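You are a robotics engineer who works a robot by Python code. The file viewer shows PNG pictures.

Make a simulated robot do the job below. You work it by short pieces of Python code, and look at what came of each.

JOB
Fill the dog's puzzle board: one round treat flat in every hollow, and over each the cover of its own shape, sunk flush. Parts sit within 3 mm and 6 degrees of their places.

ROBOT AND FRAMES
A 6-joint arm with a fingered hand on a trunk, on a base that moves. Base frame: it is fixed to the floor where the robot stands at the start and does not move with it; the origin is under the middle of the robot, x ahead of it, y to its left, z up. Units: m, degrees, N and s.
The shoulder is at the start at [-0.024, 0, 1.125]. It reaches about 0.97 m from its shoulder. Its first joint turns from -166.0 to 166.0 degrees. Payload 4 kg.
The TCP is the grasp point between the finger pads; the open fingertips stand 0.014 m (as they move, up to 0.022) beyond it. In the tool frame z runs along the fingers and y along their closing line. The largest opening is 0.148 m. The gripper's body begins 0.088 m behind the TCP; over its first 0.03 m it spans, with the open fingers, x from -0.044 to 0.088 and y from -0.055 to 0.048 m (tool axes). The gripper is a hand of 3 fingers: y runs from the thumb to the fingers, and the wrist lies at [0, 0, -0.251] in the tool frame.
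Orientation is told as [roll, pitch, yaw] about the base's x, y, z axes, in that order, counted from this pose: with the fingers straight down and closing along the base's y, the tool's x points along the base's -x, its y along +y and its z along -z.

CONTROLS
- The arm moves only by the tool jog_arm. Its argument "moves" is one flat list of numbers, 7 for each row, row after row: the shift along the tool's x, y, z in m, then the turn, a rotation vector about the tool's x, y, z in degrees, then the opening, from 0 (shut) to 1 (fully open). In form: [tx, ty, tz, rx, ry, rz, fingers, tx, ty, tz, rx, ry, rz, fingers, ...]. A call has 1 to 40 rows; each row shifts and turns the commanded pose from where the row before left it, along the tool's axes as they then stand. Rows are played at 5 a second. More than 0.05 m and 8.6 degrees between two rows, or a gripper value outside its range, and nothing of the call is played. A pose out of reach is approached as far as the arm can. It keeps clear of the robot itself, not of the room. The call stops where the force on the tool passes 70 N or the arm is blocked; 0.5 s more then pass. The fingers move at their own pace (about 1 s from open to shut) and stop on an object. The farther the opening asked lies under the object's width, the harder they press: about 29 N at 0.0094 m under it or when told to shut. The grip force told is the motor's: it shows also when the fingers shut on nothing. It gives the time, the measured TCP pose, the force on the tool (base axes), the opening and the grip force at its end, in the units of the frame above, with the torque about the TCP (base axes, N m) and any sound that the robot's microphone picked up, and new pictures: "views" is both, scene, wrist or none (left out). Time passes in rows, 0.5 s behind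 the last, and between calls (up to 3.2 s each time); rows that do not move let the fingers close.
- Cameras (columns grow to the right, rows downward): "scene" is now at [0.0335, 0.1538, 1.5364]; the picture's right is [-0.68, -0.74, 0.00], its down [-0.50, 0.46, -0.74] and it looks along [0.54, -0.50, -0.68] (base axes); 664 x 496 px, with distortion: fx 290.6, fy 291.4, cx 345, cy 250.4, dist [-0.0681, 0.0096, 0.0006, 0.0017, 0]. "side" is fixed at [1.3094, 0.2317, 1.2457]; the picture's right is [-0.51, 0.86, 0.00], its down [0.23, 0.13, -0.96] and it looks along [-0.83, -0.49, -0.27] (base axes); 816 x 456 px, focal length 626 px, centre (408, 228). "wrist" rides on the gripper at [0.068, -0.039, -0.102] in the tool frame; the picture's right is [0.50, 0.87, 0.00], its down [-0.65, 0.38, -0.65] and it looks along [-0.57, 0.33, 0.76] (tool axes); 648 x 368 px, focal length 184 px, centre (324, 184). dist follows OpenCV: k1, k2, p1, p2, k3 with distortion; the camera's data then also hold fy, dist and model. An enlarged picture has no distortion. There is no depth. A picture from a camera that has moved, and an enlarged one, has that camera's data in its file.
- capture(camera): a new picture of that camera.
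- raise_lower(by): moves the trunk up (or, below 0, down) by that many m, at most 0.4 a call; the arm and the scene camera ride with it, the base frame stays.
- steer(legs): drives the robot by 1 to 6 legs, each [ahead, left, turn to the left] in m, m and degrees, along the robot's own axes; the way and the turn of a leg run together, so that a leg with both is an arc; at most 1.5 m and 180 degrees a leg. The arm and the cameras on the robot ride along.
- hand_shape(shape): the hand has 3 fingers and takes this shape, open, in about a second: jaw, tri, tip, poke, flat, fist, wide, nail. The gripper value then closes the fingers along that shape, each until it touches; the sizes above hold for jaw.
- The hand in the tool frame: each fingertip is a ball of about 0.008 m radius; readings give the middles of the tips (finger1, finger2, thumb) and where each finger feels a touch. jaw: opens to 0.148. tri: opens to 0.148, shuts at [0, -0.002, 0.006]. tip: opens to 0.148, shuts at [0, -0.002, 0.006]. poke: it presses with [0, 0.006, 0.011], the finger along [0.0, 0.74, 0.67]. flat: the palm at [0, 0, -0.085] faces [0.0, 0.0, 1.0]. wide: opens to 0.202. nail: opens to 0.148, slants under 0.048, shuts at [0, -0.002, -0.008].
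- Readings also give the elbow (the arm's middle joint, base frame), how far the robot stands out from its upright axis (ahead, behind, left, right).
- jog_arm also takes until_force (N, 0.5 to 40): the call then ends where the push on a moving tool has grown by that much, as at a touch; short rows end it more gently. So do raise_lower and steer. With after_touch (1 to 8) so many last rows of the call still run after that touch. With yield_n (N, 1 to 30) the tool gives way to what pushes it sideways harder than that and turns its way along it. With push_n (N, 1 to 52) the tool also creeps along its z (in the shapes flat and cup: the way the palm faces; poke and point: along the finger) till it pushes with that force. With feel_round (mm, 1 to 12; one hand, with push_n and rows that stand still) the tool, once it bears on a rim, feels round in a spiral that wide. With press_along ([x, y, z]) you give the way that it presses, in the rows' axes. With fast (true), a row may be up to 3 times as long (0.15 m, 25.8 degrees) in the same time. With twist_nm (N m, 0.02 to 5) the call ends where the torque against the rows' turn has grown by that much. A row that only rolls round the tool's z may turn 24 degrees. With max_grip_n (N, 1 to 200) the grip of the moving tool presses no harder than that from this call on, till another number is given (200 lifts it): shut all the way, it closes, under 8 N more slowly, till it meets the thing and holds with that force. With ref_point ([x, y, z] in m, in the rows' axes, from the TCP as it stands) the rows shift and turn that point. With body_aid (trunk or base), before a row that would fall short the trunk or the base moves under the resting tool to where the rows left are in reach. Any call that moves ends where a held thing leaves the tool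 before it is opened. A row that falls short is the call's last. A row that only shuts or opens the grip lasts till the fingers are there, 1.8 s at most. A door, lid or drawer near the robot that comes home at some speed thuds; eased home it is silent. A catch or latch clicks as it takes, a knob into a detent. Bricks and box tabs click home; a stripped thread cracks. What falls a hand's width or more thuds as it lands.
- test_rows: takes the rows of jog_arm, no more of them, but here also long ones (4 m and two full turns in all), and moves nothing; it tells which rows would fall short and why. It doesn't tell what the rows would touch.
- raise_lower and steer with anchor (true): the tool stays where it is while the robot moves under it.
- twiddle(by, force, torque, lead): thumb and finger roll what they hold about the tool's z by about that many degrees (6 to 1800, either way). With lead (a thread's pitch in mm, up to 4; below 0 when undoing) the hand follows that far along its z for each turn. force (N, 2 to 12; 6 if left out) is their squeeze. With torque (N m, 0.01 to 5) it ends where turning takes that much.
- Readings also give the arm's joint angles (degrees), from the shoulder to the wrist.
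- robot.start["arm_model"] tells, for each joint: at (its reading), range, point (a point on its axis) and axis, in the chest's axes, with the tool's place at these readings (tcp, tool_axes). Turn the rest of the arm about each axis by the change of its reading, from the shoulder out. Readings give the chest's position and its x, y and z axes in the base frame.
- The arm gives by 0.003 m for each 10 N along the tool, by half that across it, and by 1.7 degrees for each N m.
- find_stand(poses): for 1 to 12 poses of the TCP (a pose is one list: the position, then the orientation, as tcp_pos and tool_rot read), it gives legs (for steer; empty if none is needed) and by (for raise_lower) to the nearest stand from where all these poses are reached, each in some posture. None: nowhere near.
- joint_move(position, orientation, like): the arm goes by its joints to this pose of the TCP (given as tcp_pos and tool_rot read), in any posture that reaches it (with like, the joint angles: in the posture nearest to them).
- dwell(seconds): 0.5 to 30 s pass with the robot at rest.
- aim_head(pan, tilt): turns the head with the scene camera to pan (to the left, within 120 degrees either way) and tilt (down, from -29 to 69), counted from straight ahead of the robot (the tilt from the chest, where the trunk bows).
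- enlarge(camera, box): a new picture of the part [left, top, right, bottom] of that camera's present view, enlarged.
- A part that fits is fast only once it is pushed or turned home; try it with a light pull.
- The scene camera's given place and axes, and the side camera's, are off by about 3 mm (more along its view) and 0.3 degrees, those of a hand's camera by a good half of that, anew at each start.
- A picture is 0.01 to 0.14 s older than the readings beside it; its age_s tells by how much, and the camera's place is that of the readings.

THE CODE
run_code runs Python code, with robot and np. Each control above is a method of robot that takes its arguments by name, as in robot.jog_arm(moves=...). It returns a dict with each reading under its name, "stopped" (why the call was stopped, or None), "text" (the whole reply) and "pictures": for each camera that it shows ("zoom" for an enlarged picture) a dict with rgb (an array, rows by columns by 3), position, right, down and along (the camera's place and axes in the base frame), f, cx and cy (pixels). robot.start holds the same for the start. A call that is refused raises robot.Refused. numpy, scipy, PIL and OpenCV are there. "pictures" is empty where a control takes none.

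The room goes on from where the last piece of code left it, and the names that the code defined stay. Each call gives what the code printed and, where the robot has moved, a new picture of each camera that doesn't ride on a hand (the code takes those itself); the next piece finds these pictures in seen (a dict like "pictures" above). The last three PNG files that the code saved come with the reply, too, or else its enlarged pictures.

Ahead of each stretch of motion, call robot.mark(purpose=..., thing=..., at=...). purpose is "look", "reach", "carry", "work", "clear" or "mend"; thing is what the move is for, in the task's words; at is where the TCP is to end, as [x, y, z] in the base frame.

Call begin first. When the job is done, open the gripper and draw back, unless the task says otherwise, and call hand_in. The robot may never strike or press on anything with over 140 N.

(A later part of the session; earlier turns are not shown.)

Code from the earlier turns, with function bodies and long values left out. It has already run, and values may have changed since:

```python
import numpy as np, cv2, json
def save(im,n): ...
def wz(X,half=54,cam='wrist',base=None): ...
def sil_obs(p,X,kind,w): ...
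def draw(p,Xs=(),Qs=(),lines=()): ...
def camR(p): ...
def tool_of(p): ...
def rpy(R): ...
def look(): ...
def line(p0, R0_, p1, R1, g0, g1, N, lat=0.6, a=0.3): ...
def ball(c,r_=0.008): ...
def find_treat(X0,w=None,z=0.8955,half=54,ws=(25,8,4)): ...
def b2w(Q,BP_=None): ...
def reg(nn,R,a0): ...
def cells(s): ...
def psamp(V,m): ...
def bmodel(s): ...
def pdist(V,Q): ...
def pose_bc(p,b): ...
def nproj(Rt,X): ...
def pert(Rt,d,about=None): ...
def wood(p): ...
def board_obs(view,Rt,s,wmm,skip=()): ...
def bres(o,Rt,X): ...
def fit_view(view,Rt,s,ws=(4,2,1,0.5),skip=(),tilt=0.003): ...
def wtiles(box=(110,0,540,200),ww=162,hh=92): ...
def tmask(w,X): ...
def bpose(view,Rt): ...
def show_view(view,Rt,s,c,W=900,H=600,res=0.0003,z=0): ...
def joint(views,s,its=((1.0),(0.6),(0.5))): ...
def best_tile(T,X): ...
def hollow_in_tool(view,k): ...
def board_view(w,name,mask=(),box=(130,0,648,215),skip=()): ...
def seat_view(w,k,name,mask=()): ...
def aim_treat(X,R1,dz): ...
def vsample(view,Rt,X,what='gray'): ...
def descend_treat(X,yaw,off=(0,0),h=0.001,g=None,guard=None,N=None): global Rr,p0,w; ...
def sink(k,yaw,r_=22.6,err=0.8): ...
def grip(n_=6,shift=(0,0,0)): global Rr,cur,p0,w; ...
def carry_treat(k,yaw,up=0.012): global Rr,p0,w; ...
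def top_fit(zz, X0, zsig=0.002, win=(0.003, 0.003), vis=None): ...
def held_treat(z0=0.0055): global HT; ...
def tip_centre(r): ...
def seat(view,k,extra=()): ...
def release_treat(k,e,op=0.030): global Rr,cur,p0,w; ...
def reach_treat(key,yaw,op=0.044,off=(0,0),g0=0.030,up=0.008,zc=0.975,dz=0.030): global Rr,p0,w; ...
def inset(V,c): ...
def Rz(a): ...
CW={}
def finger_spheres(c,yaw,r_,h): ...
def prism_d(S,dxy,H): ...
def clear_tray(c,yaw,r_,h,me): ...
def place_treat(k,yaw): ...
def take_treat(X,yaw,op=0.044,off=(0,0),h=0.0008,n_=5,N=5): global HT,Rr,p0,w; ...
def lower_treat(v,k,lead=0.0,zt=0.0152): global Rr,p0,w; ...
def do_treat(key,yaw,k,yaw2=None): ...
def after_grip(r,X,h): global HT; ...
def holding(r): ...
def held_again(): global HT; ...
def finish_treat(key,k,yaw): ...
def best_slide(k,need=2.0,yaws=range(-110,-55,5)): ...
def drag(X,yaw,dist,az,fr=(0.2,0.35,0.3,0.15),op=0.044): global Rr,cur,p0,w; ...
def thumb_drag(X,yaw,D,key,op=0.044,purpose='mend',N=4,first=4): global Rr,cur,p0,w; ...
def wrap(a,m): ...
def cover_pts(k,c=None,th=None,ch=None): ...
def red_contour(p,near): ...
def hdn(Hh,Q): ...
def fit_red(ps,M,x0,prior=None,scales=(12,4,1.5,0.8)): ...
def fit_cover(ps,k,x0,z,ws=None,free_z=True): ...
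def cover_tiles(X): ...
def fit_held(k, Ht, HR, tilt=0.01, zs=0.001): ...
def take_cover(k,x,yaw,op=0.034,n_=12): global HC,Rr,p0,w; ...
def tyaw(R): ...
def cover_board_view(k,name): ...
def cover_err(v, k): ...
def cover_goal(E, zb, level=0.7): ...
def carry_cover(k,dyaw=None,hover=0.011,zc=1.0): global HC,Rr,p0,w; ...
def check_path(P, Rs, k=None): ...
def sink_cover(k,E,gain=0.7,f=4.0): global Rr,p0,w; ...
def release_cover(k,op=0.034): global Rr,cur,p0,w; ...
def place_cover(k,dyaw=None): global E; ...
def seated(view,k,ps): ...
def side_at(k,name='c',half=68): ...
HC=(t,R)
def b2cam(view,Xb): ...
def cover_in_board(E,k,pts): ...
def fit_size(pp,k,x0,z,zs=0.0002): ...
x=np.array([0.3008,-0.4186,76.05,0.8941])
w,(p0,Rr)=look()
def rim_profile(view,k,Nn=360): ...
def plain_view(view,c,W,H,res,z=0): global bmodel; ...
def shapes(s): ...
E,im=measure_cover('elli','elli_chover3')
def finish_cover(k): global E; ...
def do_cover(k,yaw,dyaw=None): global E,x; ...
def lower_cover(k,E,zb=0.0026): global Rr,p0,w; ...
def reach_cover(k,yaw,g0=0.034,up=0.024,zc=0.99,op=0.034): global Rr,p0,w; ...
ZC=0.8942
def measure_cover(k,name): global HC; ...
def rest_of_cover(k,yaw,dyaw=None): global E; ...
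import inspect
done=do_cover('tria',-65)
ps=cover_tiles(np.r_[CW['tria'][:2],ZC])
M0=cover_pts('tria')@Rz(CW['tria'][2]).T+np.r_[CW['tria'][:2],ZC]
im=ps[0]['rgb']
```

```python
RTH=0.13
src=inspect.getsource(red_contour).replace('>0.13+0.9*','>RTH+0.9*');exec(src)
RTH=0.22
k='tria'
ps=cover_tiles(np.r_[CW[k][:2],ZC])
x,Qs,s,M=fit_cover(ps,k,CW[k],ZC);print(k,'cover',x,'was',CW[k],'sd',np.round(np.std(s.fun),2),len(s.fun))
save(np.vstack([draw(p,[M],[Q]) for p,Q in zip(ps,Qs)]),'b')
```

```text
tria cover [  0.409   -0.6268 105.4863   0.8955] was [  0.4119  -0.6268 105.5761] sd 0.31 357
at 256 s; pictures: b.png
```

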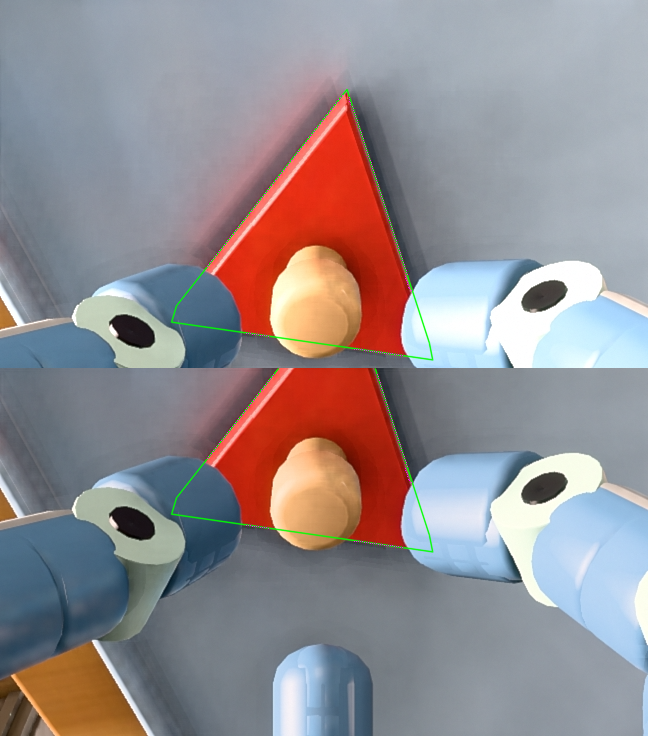

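```python
ok,im=take_cover('tria',x,-65,n_=10);save(im,'b');print(ok)
```

```text
{'t': 258.2, 'stopped': None, 'tcp_pos': [0.4076, -0.6256, 0.9189], 'tool_rot': [-0.1, -0.4, -64.9], 'wrist_force': [0.3, 0.1, -0.2], 'opening': 0.0149, 'finger_force': 9.8} tips [[0.0138, 0.0086, 0.0048], [-0.0125, 0.0068, 0.0054], [0.0002, -0.0141, 0.0047]] q [47.6, 44.4, 0.0, 75.8, 6.8, 54.4, -96.2] chest [0.1364, -0.0503, 1.1302]
   extra {'touch': [[0.0086, 0.0051, 0.0061], [-0.0069, 0.0051, 0.0054], [0.0012, -0.0083, 0.0061]], "joints allow a turn about the tool's z of": [270.0, -70.0]}
   err mm [0.9 0.9 0.7] rows 5
held tria [ 1.4  1.5 22.6] tilt in tool [-0.1 -0.5] change [ 2.6  -0.48 -0.12 -0.43 -0.26 -1.05] sd 0.24 274 +- [0.07 0.04 0.22 0.25 0.26 0.07]
True
at 258 s; pictures: scene, side, b.png
```

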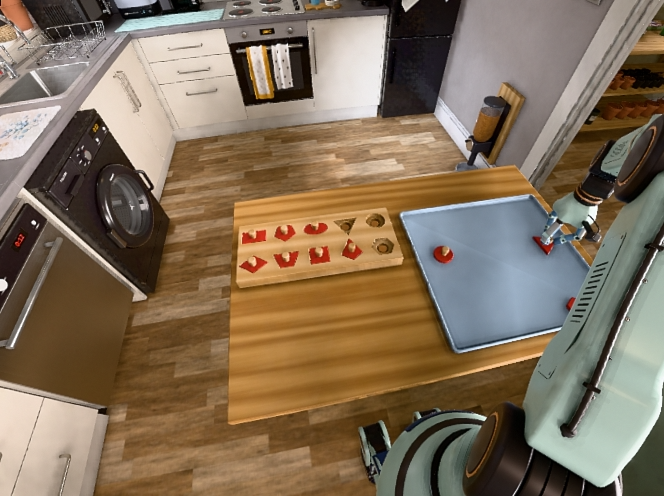

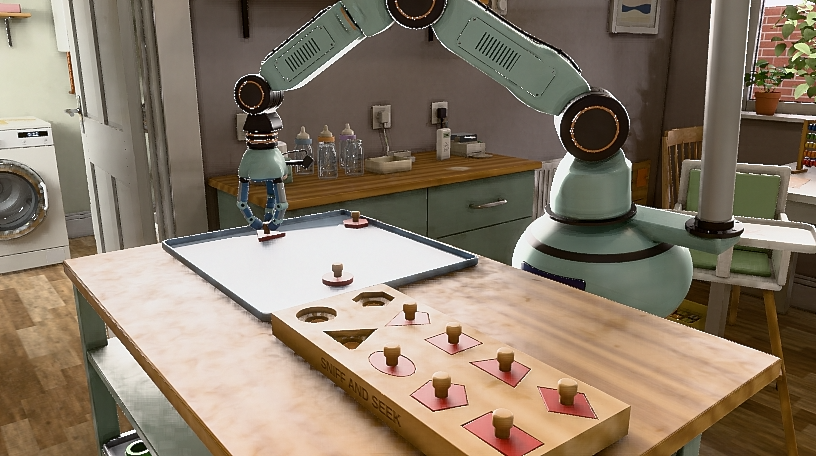

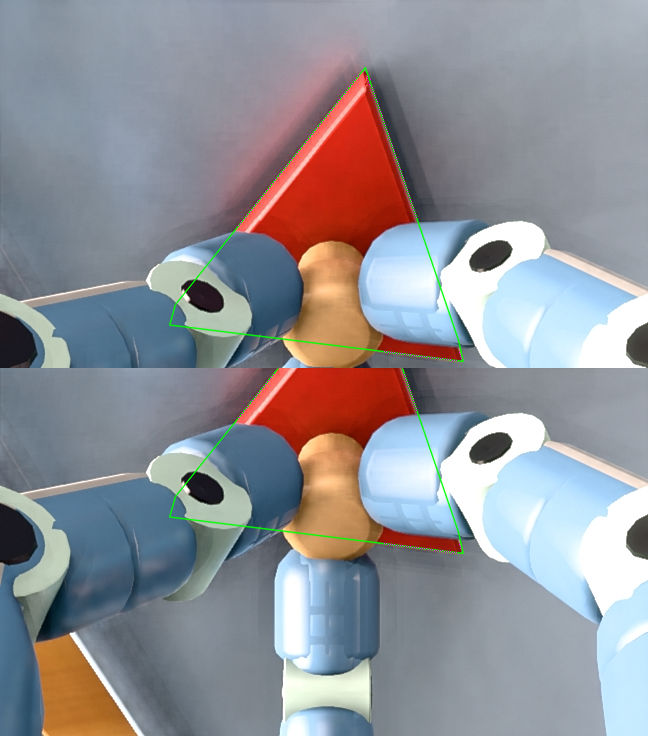

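```python
RTH=0.13
E,im=carry_cover('tria');save(im,'b')
```

```text
room over knobs 9
{'t': 262.0, 'stopped': None, 'tcp_pos': [0.7483, -0.1778, 0.957], 'tool_rot': [-0.1, 0.3, -43.9], 'wrist_force': [0.1, 0.3, 0.2], 'opening': 0.0149, 'finger_force': 10.0} tips [[0.0138, 0.0086, 0.0048], [-0.0125, 0.0068, 0.0054], [0.0002, -0.0141, 0.0047]] q [-8.7, 36.3, 0.0, 79.8, -1.3, 56.6, -56.8] chest [0.1363, -0.0503, 1.1302]
   extra {'touch': [[0.0084, 0.0054, 0.0064], [-0.0067, 0.005, 0.0059], [0.0011, -0.0082, 0.0062]], "joints allow a turn about the tool's z of": [230.0, -110.0]}
   err mm [ 0.7  1.6 -0.4] rows 17
held tria [ 1.2  1.5 22. ] tilt in tool [-2.  -0.5] change [-0.22 -0.02 -0.56  0.02  1.9  -0.56] sd 0.58 257 +- [0.22 0.11 0.73 0.85 0.94 0.23]
tria_chover n 288 med 0.23 (array([ 0.7375, -0.0811,  0.9149]), array([   0.1068,    0.3285, -112.1386]))
  cover in hollow: xyz [-0.92 -0.33 12.27] yaw 0.39 tilt [0.9 2.1] least gap 0.08 lowest 11.1
  joint fit change [-0.15  1.34 -2.45  3.24 -1.2  -0.67 -0.14] n [162, 93, 252] sd 0.69
  cover in hollow: xyz [-1.08  1.    9.82] yaw -0.26 tilt [-0.3 -1.1] least gap 0.12 lowest 9.1
at 262 s; pictures: scene, side, b.png
```

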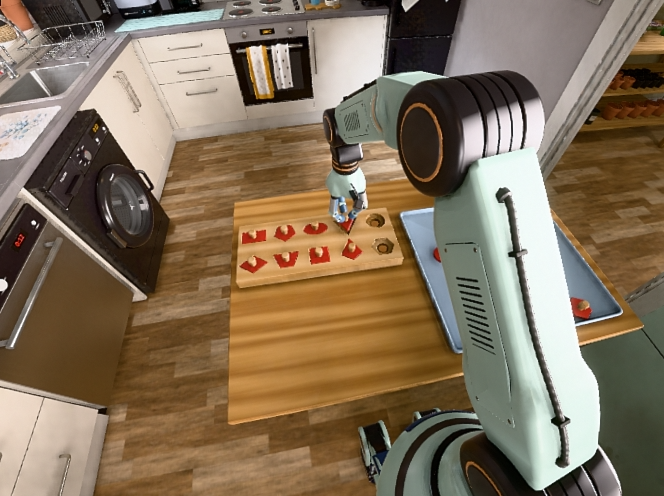

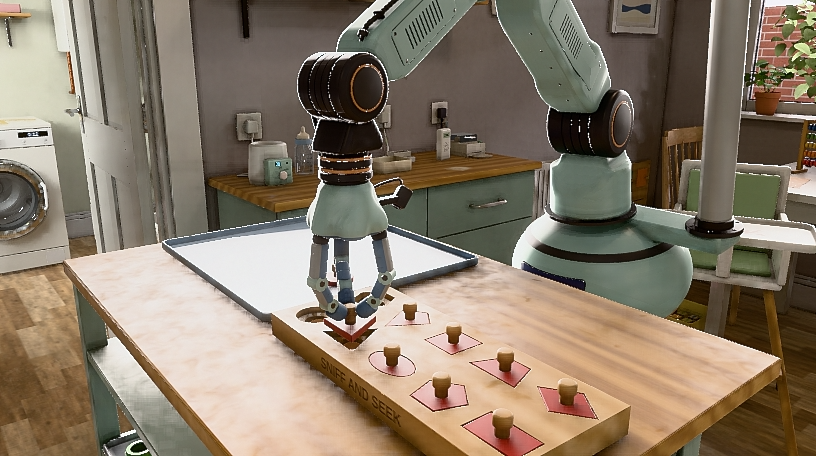

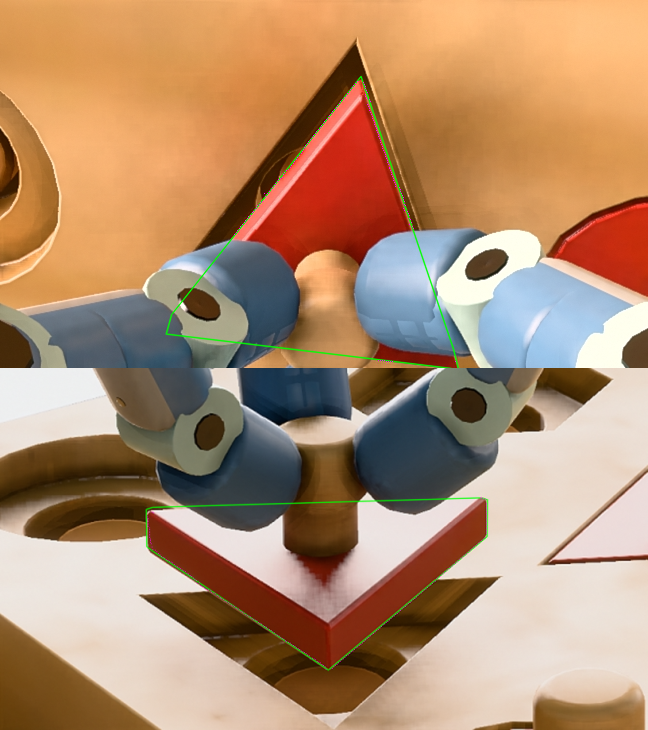

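```python
E,im=lower_cover('tria',E);save(im,'b');print(np.round(HC[0]*1e3,2))
```

```text
{'t': 262.9, 'stopped': None, 'tcp_pos': [0.7467, -0.1768, 0.9517], 'tool_rot': [0.2, 0.8, -43.4], 'wrist_force': [0.3, 0.0, -0.9], 'opening': 0.0149, 'finger_force': 10.3} tips [[0.0129, 0.008, 0.0051], [-0.0122, 0.0067, 0.006], [0.0002, -0.0141, 0.0047]] q [-8.4, 37.0, 0.0, 79.9, -0.6, 56.2, -57.8] chest [0.1364, -0.0503, 1.1302]
   extra {'touch': [[0.0081, 0.0048, 0.0058], [-0.0067, 0.0046, 0.0061], [-0.0004, -0.0078, 0.0058]], "joints allow a turn about the tool's z of": [230.0, -110.0]}
   err mm [-0.   1.2  1.1] rows 3
held tria [ 0.3  1.9 24.9] tilt in tool [-0.1 -0.5] change [-0.17 -0.27  0.42  0.09  1.62  1.17] sd 0.3 260 +- [0.12 0.06 0.39 0.47 0.45 0.11]
tria_clow n 278 med 0.26 (array([ 0.7364, -0.0819,  0.9149]), array([   0.086 ,    0.2191, -112.1511]))
  cover in hollow: xyz [-0.48 -0.05  2.89] yaw -1.11 tilt [0.7 0.8] least gap 0.21 lowest 2.3
  joint fit change [-0.06 -0.17  0.03  0.27  0.36  0.04  0.07] n [155, 97, 242] sd 0.51
  cover in hollow: xyz [-0.54 -0.22  2.92] yaw -1.06 tilt [1.1 0.6] least gap 0.1 lowest 2.2
[ 0.54  1.8  24.86]
at 263 s; pictures: scene, side, b.png
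```

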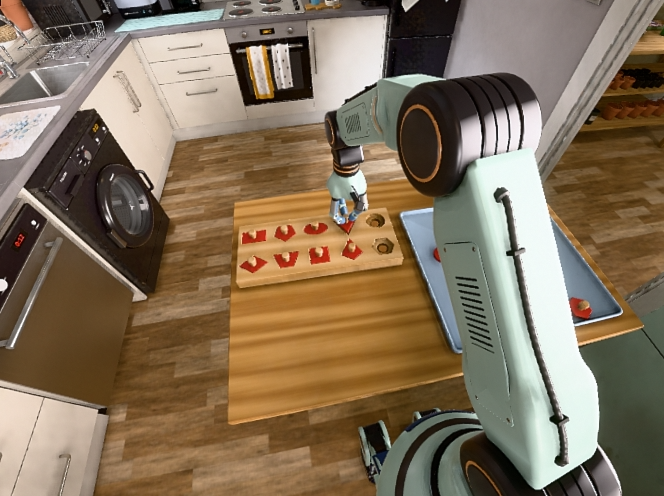

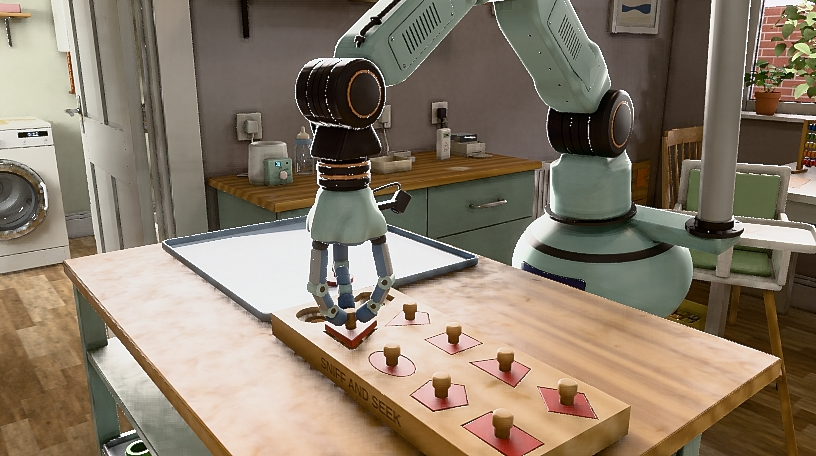

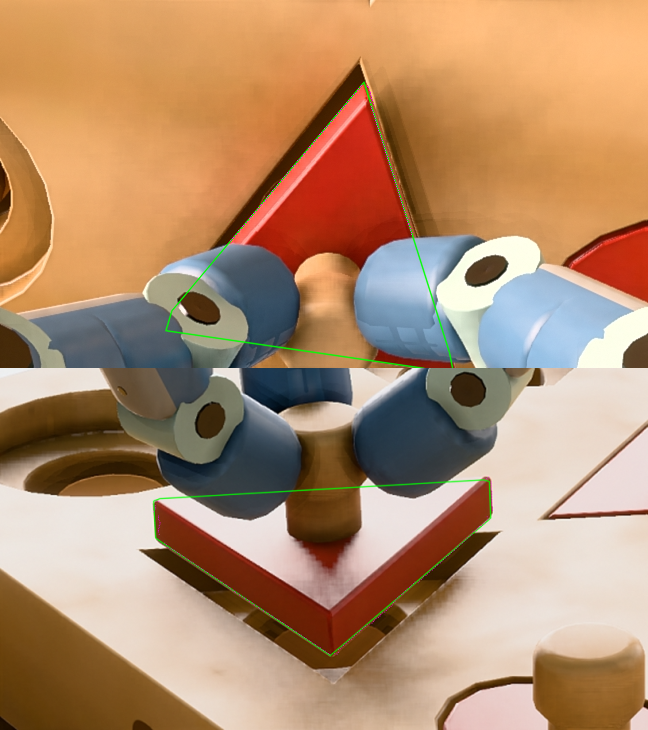

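```python
k='tria'
proud=sink_cover(k,E,gain=0.9)
if abs(proud)>1.3:
    print('NOT sunk');save(cover_tiles(p0+Rr@HC[0])[0]['rgb'],'a')
else:
    release_cover(k);save(wz(p0+Rr@HC[0],half=97,base=w)['rgb'],'a')
side_at(k)
```

```text
{'t': 264.2, 'stopped': None, 'tcp_pos': [0.7464, -0.1787, 0.9388], 'tool_rot': [-0.3, 0.7, -42.4], 'wrist_force': [-0.5, -0.4, 3.1], 'opening': 0.015, 'finger_force': 10.6} tips [[0.0129, 0.008, 0.0051], [-0.0128, 0.0064, 0.0054], [0.0002, -0.0141, 0.0047]] q [-8.5, 38.0, 0.0, 80.2, -1.2, 55.1, -58.4] chest [0.1362, -0.0502, 1.1302]
   extra {'touch': [[0.0093, 0.0052, 0.0041], [-0.0068, 0.005, 0.0057], [-0.0006, -0.0079, 0.0052]], "joints allow a turn about the tool's z of": [230.0, -110.0]}
   err mm [ 0.5 -0.1  0.5] rows 5
tria_cin n 256 med 0.33 (array([ 0.7372, -0.0823,  0.9151]), array([   0.1793,    0.2683, -112.1973]))
  hand says: cover top above board by -0.4 mm; offset [ 0.1 -0.9]
{'t': 265.3, 'stopped': None, 'tcp_pos': [0.7468, -0.1789, 0.9386], 'tool_rot': [-0.3, 0.7, -42.4], 'wrist_force': [0.4, 0.1, -1.0], 'opening': 0.0349, 'finger_force': 0.0} tips [[0.0228, 0.013, 0.0054], [-0.0229, 0.013, 0.0054], [-0.0005, -0.0245, 0.0058]] q [-8.5, 38.1, 0.0, 80.2, -1.2, 54.9, -58.4] chest [0.1364, -0.0503, 1.1302]
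   extra {'mean force': [-0.16, 0.26, 1.18], "joints allow a turn about the tool's z of": [230.0, -110.0]}
tria_crel n 247 med 0.33 (array([ 0.7368, -0.0823,  0.915 ]), array([   0.1058,    0.2235, -112.0845]))
at 265 s; pictures: scene, side, a.png, c.png
```

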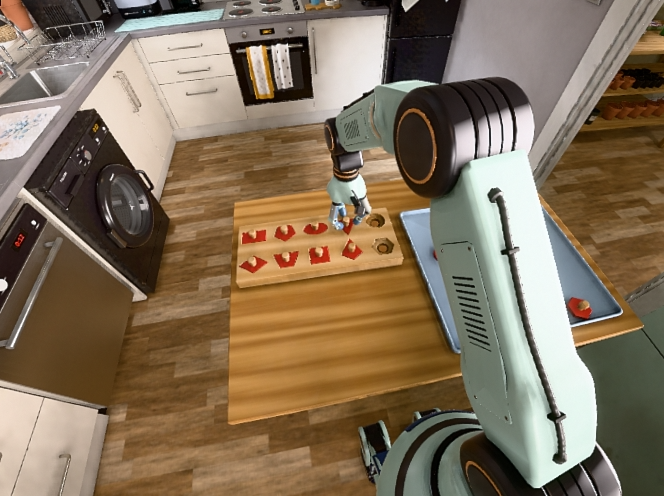

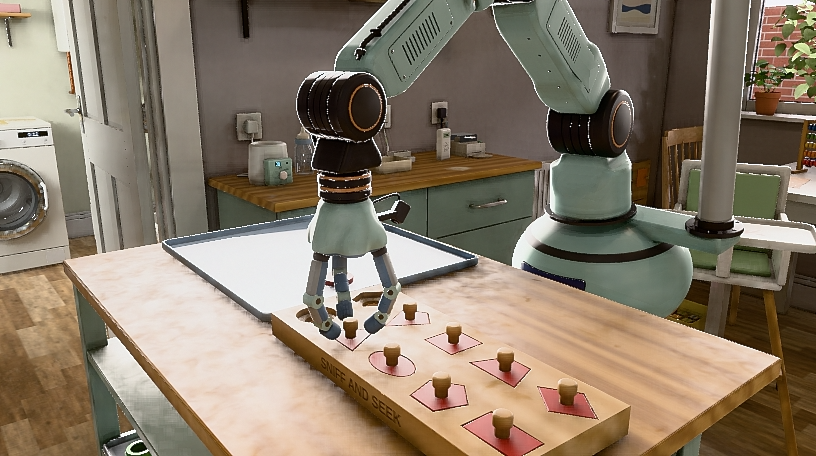

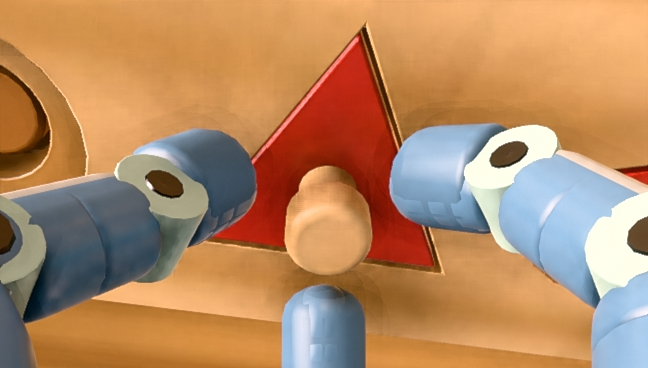

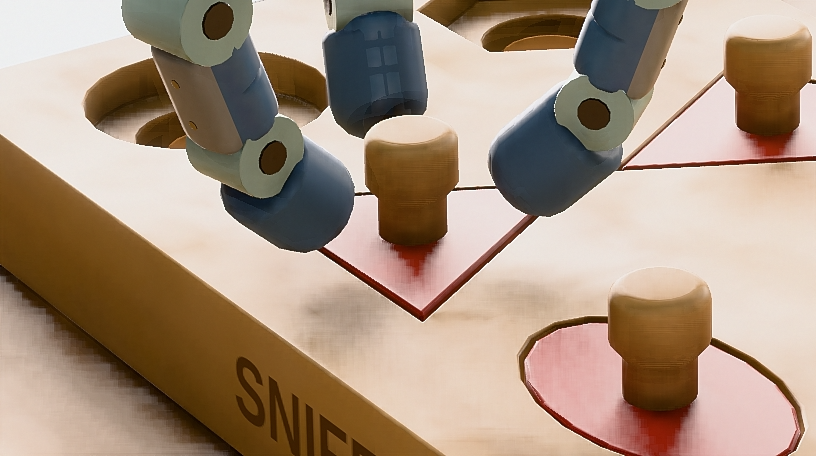

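```python
RTH=0.2
x,im,good=reach_cover('hexa',-68);save(im,'b');print(good)
```

```text
finger room (np.float64(9.7), 'wall')
room over knobs 0.02
every row is in reach
{'t': 269.3, 'stopped': None, 'tcp_pos': [0.238, -0.5286, 0.9391], 'tool_rot': [0.5, -0.3, -67.9], 'wrist_force': [-0.4, 0.1, 0.6], 'opening': 0.0352, 'finger_force': 0.1} tips [[0.0228, 0.013, 0.0054], [-0.0229, 0.013, 0.0054], [-0.0005, -0.0245, 0.0058]] q [62.5, 26.6, 0.0, 109.7, 11.1, 40.6, -112.8] chest [0.1364, -0.0502, 1.1302]
   extra {"joints allow a turn about the tool's z of": [280.0, -60.0]}
   err mm [ 0.9 -2.3 -3.8] rows 18
hexa cover [ 0.2389 -0.5257 42.2624  0.8935] was [ 0.2394 -0.5267 42.194 ] sd 0.68 325
False
at 269 s; pictures: scene, side, b.png
```

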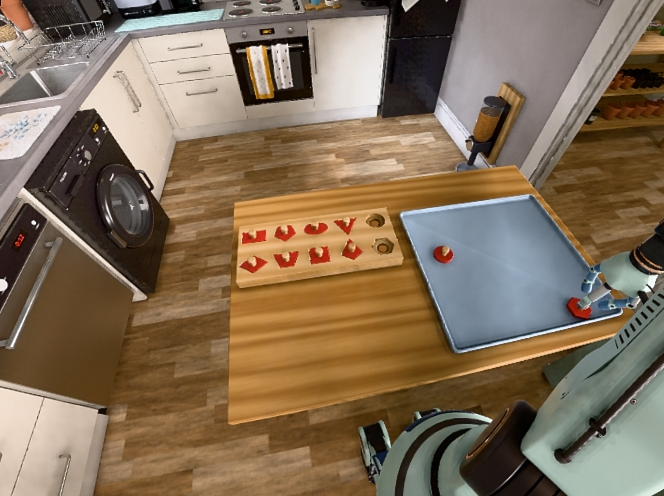

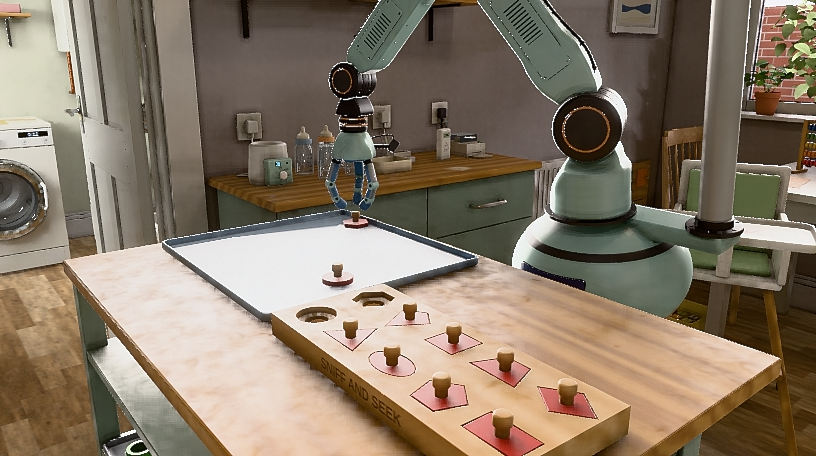

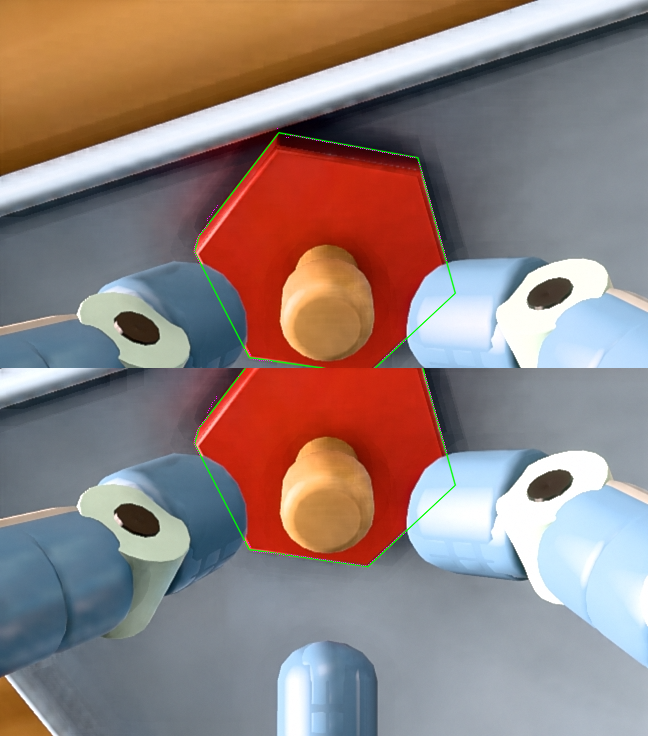

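```python
RTH=0.25
ok,im=take_cover('hexa',x,-68,n_=10);save(im,'a');print(ok)
RTH=0.13
if ok:
    E,im=carry_cover('hexa',dyaw=26);save(im,'b')
```

```text
{'t': 271.7, 'stopped': None, 'tcp_pos': [0.2364, -0.5253, 0.9193], 'tool_rot': [0.0, 0.0, -67.9], 'wrist_force': [0.9, -0.4, -0.1], 'opening': 0.0164, 'finger_force': 10.1} tips [[0.0127, 0.007, 0.0052], [-0.0123, 0.0062, 0.0053], [0.0002, -0.0154, 0.0055]] q [62.1, 28.8, 0.0, 110.6, 11.1, 37.7, -112.8] chest [0.1363, -0.0503, 1.1302]
   extra {'touch': [[0.0081, 0.0037, 0.0055], [-0.0068, 0.0042, 0.0062], [0.0002, -0.01, 0.0052]], "joints allow a turn about the tool's z of": [280.0, -60.0]}
   err mm [-0.2  0.1  3.1] rows 5
held hexa [ 0.5  0.6 22.2] tilt in tool [-0.2  0.1] change [ 1.7  -1.41 -0.51  0.12  0.29  0.33] sd 0.34 201 +- [0.05 0.06 0.16 0.28 0.25 0.19]
True
room over knobs 0.038
{'t': 275.2, 'stopped': None, 'tcp_pos': [0.632, -0.2208, 0.9571], 'tool_rot': [-0.2, -0.3, -41.9], 'wrist_force': [-0.6, -0.7, -0.1], 'opening': 0.0156, 'finger_force': 7.1} tips [[0.0127, 0.007, 0.0052], [-0.0114, 0.0074, 0.0066], [-0.0003, -0.0166, 0.0047]] q [-1.1, 23.1, 0.0, 104.8, -0.7, 44.3, -66.5] chest [0.1363, -0.0503, 1.1302]
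   extra {'touch': [[0.0079, 0.0035, 0.006], [-0.0074, 0.0039, 0.0063], [-0.0005, -0.0101, 0.0061]], "joints allow a turn about the tool's z of": [240.0, -100.0]}
   err mm [-0.4  1.   0.1] rows 15
held hexa [ 0.7  0.  22. ] tilt in tool [-1.7  0.6] change [ 0.19 -0.55 -0.14  0.47  1.5   0.98] sd 0.51 268 +- [0.07 0.07 0.19 0.48 0.29 0.22]
hexa_chover n 170 med 0.29 (array([ 0.7377, -0.0807,  0.9151]), array([  -0.1778,    0.3551, -112.1276]))
  cover in hollow: xyz [ 0.88 -0.52 11.41] yaw -0.95 tilt [-0.7  1.5] least gap 0.0 lowest 10.6
  joint fit change [-0.12  0.65 -0.98  0.6   0.54 -0.05 -0.17] n [174, 85, 206] sd 0.53
  cover in hollow: xyz [ 0.76  0.13 10.43] yaw -1.0 tilt [-0.1  0.9] least gap 0.27 lowest 10.0
at 275 s; pictures: scene, side, a.png, b.png
```

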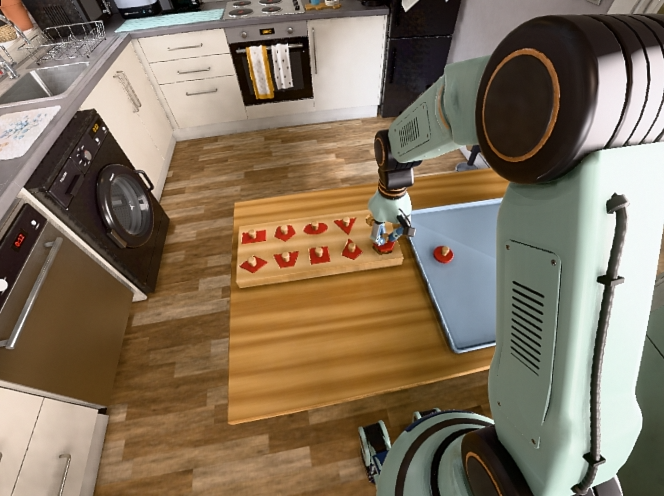

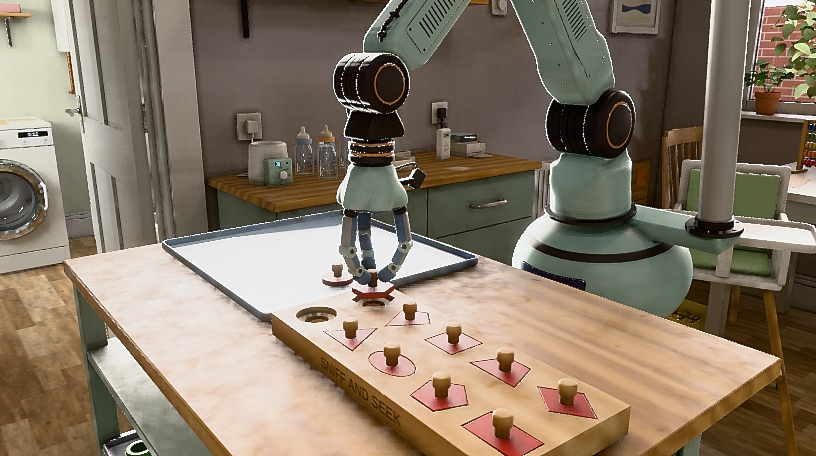

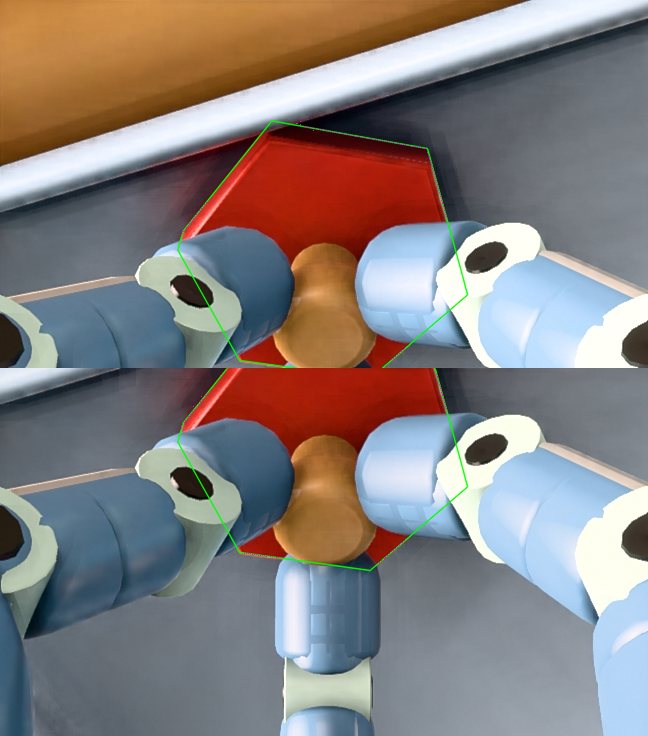

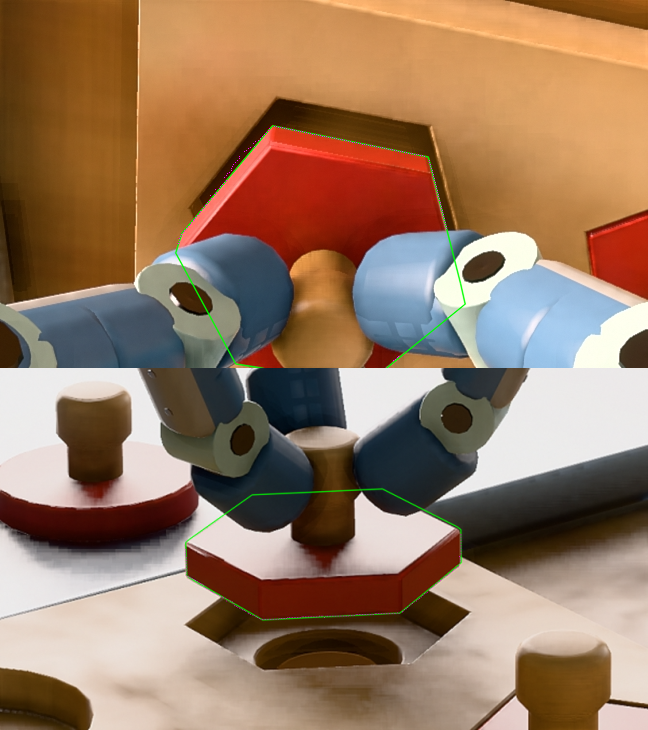

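```python
done=finish_cover('hexa');side_at('hexa');print(done)
```

```text
{'t': 276.3, 'stopped': None, 'tcp_pos': [0.6324, -0.2201, 0.9491], 'tool_rot': [0.3, -0.7, -40.8], 'wrist_force': [0.1, 0.1, 0.8], 'opening': 0.0156, 'finger_force': 6.5} tips [[0.0127, 0.007, 0.0052], [-0.0114, 0.0074, 0.0066], [-0.0003, -0.0166, 0.0047]] q [-1.0, 23.7, 0.0, 105.6, -0.3, 42.4, -67.8] chest [0.1364, -0.0503, 1.1302]
   extra {'touch': [[0.0082, 0.0037, 0.0068], [-0.0083, 0.0036, 0.006], [0.0, -0.0098, 0.0064]], "joints allow a turn about the tool's z of": [240.0, -100.0]}
   err mm [-0.2 -0.5  0.2] rows 3
held hexa [ 1.6 -1.3 19.2] tilt in tool [-4.4  0.9] change [ 1.38 -1.61 -3.82  1.07  3.08 -0.17] sd 0.45 229 +- [0.07 0.06 0.19 0.4  0.23 0.2 ]
hexa_clow n 128 med 0.31 (array([ 0.7375, -0.082 ,  0.9142]), array([  -0.1311,    0.3128, -112.2062]))
  cover in hollow: xyz [ 1.31 -1.9   5.74] yaw 0.16 tilt [0.2 3.7] least gap -0.84 lowest 4.1
  joint fit change [-0.91  1.97 -3.3   2.79 -0.51 -0.25 -0.08] n [171, 85, 201] sd 0.77
  cover in hollow: xyz [0.4  0.07 2.43] yaw -0.1 tilt [-0.3  0.9] least gap 0.84 lowest 2.0
{'t': 278.1, 'stopped': "stopped in row 5: the force on the tool changed by as much as was asked; the commanded pose now lies on the row's line, as far along as the tool got", 'tcp_pos': [0.6316, -0.2203, 0.9387], 'tool_rot': [0.3, -0.7, -40.8], 'wrist_force': [1.1, 0.3, 0.7], 'opening': 0.0173, 'finger_force': 8.6} tips [[0.0127, 0.007, 0.0052], [-0.0131, 0.0067, 0.0045], [-0.0003, -0.0166, 0.0047]] q [-1.1, 24.7, 0.0, 106.1, -0.3, 40.9, -67.7] chest [0.1363, -0.0503, 1.1302]
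   extra {'touch': [[0.008, 0.0046, 0.0058], [-0.0067, 0.0041, 0.0064], [-0.0002, -0.0096, 0.0048]], "joints allow a turn about the tool's z of": [240.0, -100.0], 'stopped in row 5': "the force on the tool changed by as much as was asked; the commanded pose now lies on the row's line, as far along as the tool got"}
   err mm [-0.8  0.6  4. ] rows 5
hexa_cin n 96 med 0.24 (array([ 0.7367, -0.0825,  0.9146]), array([  -0.1613,    0.2176, -112.2165]))
  hand says: cover top above board by 0.2 mm; offset [ 0.2 -0.2]
{'t': 279.4, 'stopped': None, 'tcp_pos': [0.6316, -0.2203, 0.9387], 'tool_rot': [0.3, -0.7, -40.8], 'wrist_force': [0.4, -0.8, -0.2], 'opening': 0.0345, 'finger_force': 0.1} tips [[0.0222, 0.0112, 0.0059], [-0.0223, 0.0122, 0.0065], [-0.0008, -0.0253, 0.0053]] q [-1.1, 24.7, 0.0, 106.1, -0.3, 40.8, -67.7] chest [0.1364, -0.0503, 1.1302]
   extra {'mean force': [-0.07, 0.36, 0.4], "joints allow a turn about the tool's z of": [240.0, -100.0]}
hexa_crel n 93 med 0.19 (array([ 0.7366, -0.0824,  0.9146]), array([  -0.2087,    0.2526, -112.1783]))
True
at 279 s; pictures: scene, side, b.png, a.png, c.png
```

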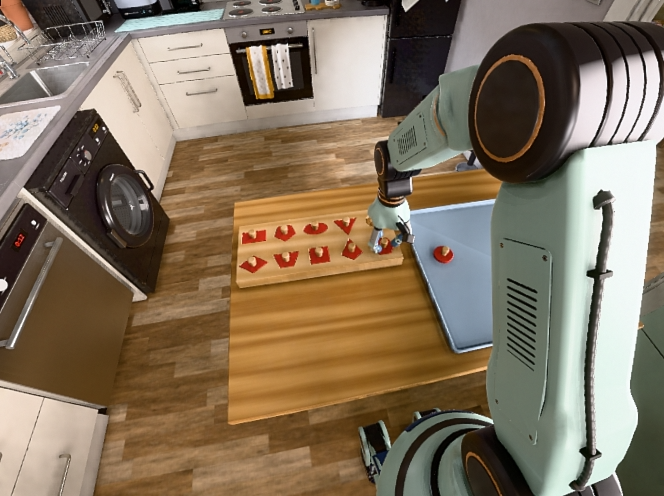

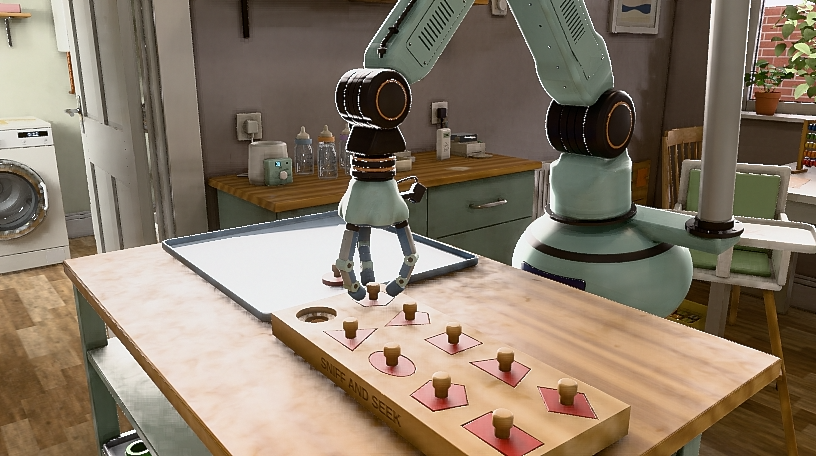

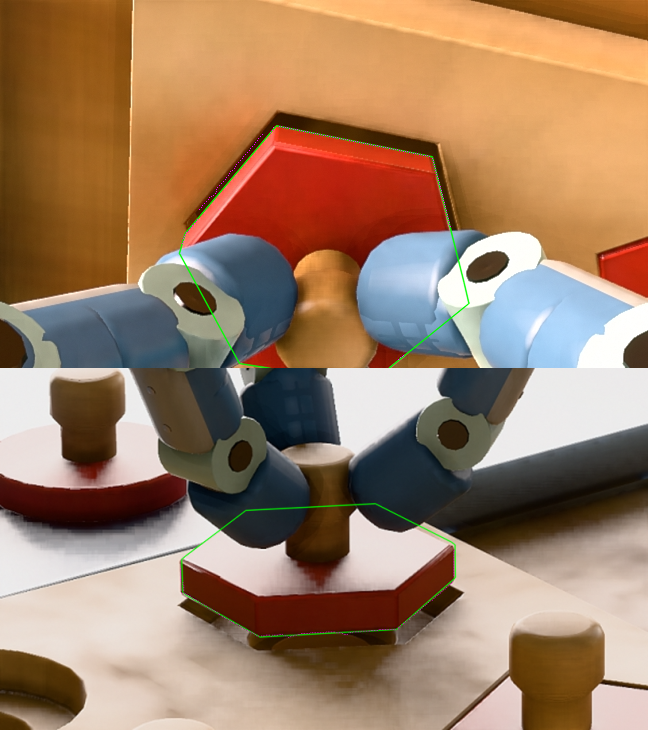

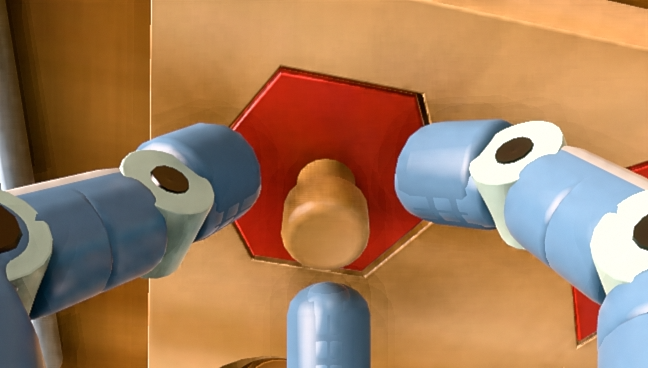

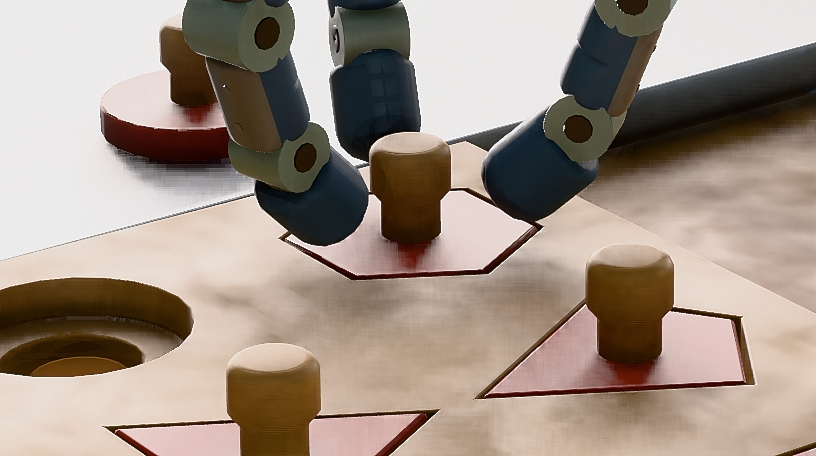

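```python
RTH=0.22
x,im,good=reach_cover('circ',-50,zc=0.975);save(im,'b');print(good)
```

```text
finger room (np.float64(29.3), 'wall')
room over knobs 0.014
every row is in reach
{'t': 281.4, 'stopped': None, 'tcp_pos': [0.5357, -0.3525, 0.9435], 'tool_rot': [0.2, -0.3, -49.6], 'wrist_force': [-0.2, 0.4, 0.5], 'opening': 0.0337, 'finger_force': 0.0} tips [[0.0222, 0.0112, 0.0059], [-0.0223, 0.0122, 0.0065], [-0.0008, -0.0253, 0.0053]] q [19.0, 22.4, 0.0, 109.8, 4.1, 40.4, -82.2] chest [0.1365, -0.0502, 1.1302]
   extra {"joints allow a turn about the tool's z of": [250.0, -90.0]}
   err mm [1.5 1.3 0.6] rows 8
circ cover [ 0.5376 -0.3524 -3.8837  0.8944] was [ 0.5365 -0.3534 -3.0538] sd 0.47 353
True
at 281 s; pictures: scene, side, b.png
```

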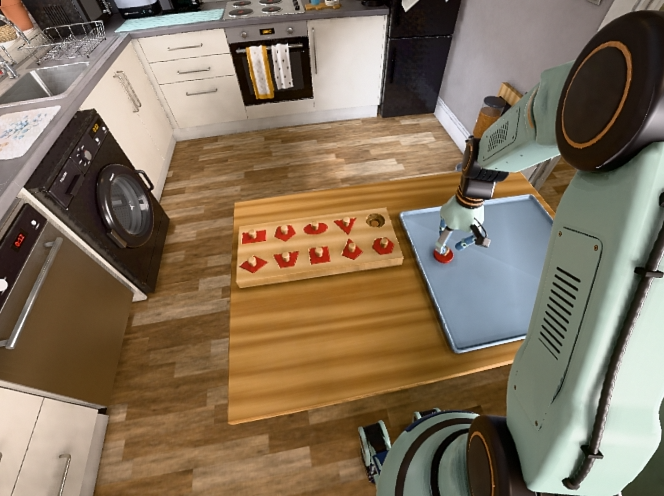

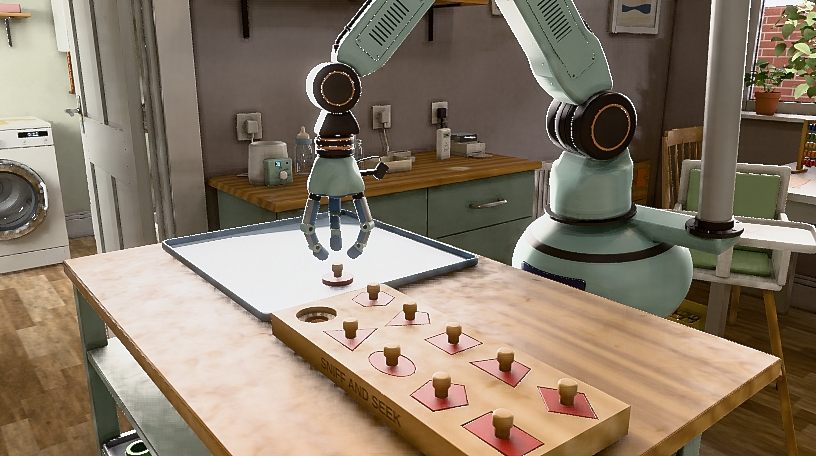

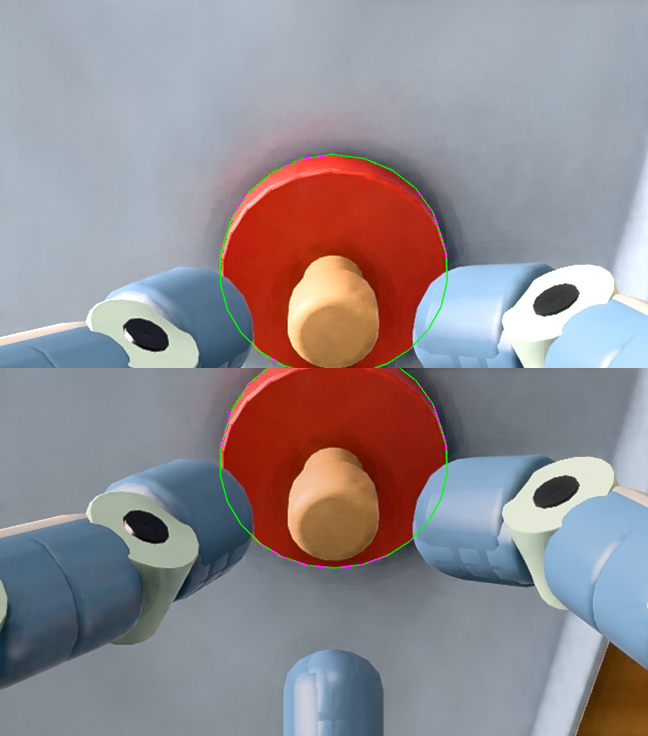

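```python
RTH=0.22
ok,im=take_cover('circ',x,-50,n_=10);save(im,'a');print(ok)
RTH=0.15
if ok:
    E,im=carry_cover('circ',dyaw=6);save(im,'b')
```

```text
{'t': 284.0, 'stopped': None, 'tcp_pos': [0.5351, -0.3521, 0.9167], 'tool_rot': [0.2, -0.3, -49.6], 'wrist_force': [0.4, -0.9, -0.1], 'opening': 0.014, 'finger_force': 10.4} tips [[0.0141, 0.0079, 0.0047], [-0.0124, 0.0086, 0.0052], [-0.0001, -0.0124, 0.0058]] q [18.9, 25.1, 0.0, 110.8, 4.3, 36.7, -82.4] chest [0.1364, -0.0503, 1.1302]
   extra {'touch': [[0.0089, 0.0059, 0.0062], [-0.0075, 0.0057, 0.006], [0.0, -0.007, 0.0055]], "joints allow a turn about the tool's z of": [250.0, -90.0]}
   err mm [-0.2  0.6 -0.4] rows 5
held circ [ 0.1  3.6 21.5] tilt in tool [-0.5  0.4] change [ 1.35  1.57 -1.19  0.29  0.34 -1.05] sd 0.24 236 +- [0.04 0.03 0.09 0.15 0.17 0.29]
True
room over knobs 9
{'t': 286.4, 'stopped': None, 'tcp_pos': [0.7118, -0.258, 0.9568], 'tool_rot': [-0.1, 0.0, -39.5], 'wrist_force': [-0.3, -0.5, -0.7], 'opening': 0.014, 'finger_force': 10.5} tips [[0.0141, 0.0079, 0.0047], [-0.0124, 0.0086, 0.0052], [-0.0001, -0.0124, 0.0058]] q [0.0, 34.6, 0.0, 83.5, 0.0, 54.2, -70.3] chest [0.1364, -0.0503, 1.1302]
   extra {'touch': [[0.0093, 0.006, 0.0061], [-0.0074, 0.0057, 0.0061], [0.0002, -0.0059, 0.0061]], "joints allow a turn about the tool's z of": [240.0, -100.0]}
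   err mm [-2.  -0.1  0.5] rows 9
held circ [ 0.   3.6 21.8] tilt in tool [-0.1  0.3] change [-0.14  0.07  0.26 -0.07 -0.39 -0.39] sd 0.4 223 +- [0.09 0.05 0.21 0.3  0.34 0.55]
circ_chover n 175 med 0.19 (array([ 0.7366, -0.0822,  0.9139]), array([   0.306 ,    0.0079, -112.1261]))
  cover in hollow: xyz [ 1.32  0.4  10.  ] yaw -0.09 tilt [-0.4  0.6] least gap -0.13 lowest 9.7
  joint fit change [ 0.02  0.32 -0.41  1.17 -0.23  0.03  0.02] n [158, 67, 191] sd 0.62
  cover in hollow: xyz [1.33 0.73 9.59] yaw -0.06 tilt [-0.6 -0.6] least gap -0.25 lowest 9.2
at 286 s; pictures: scene, side, a.png, b.png
```

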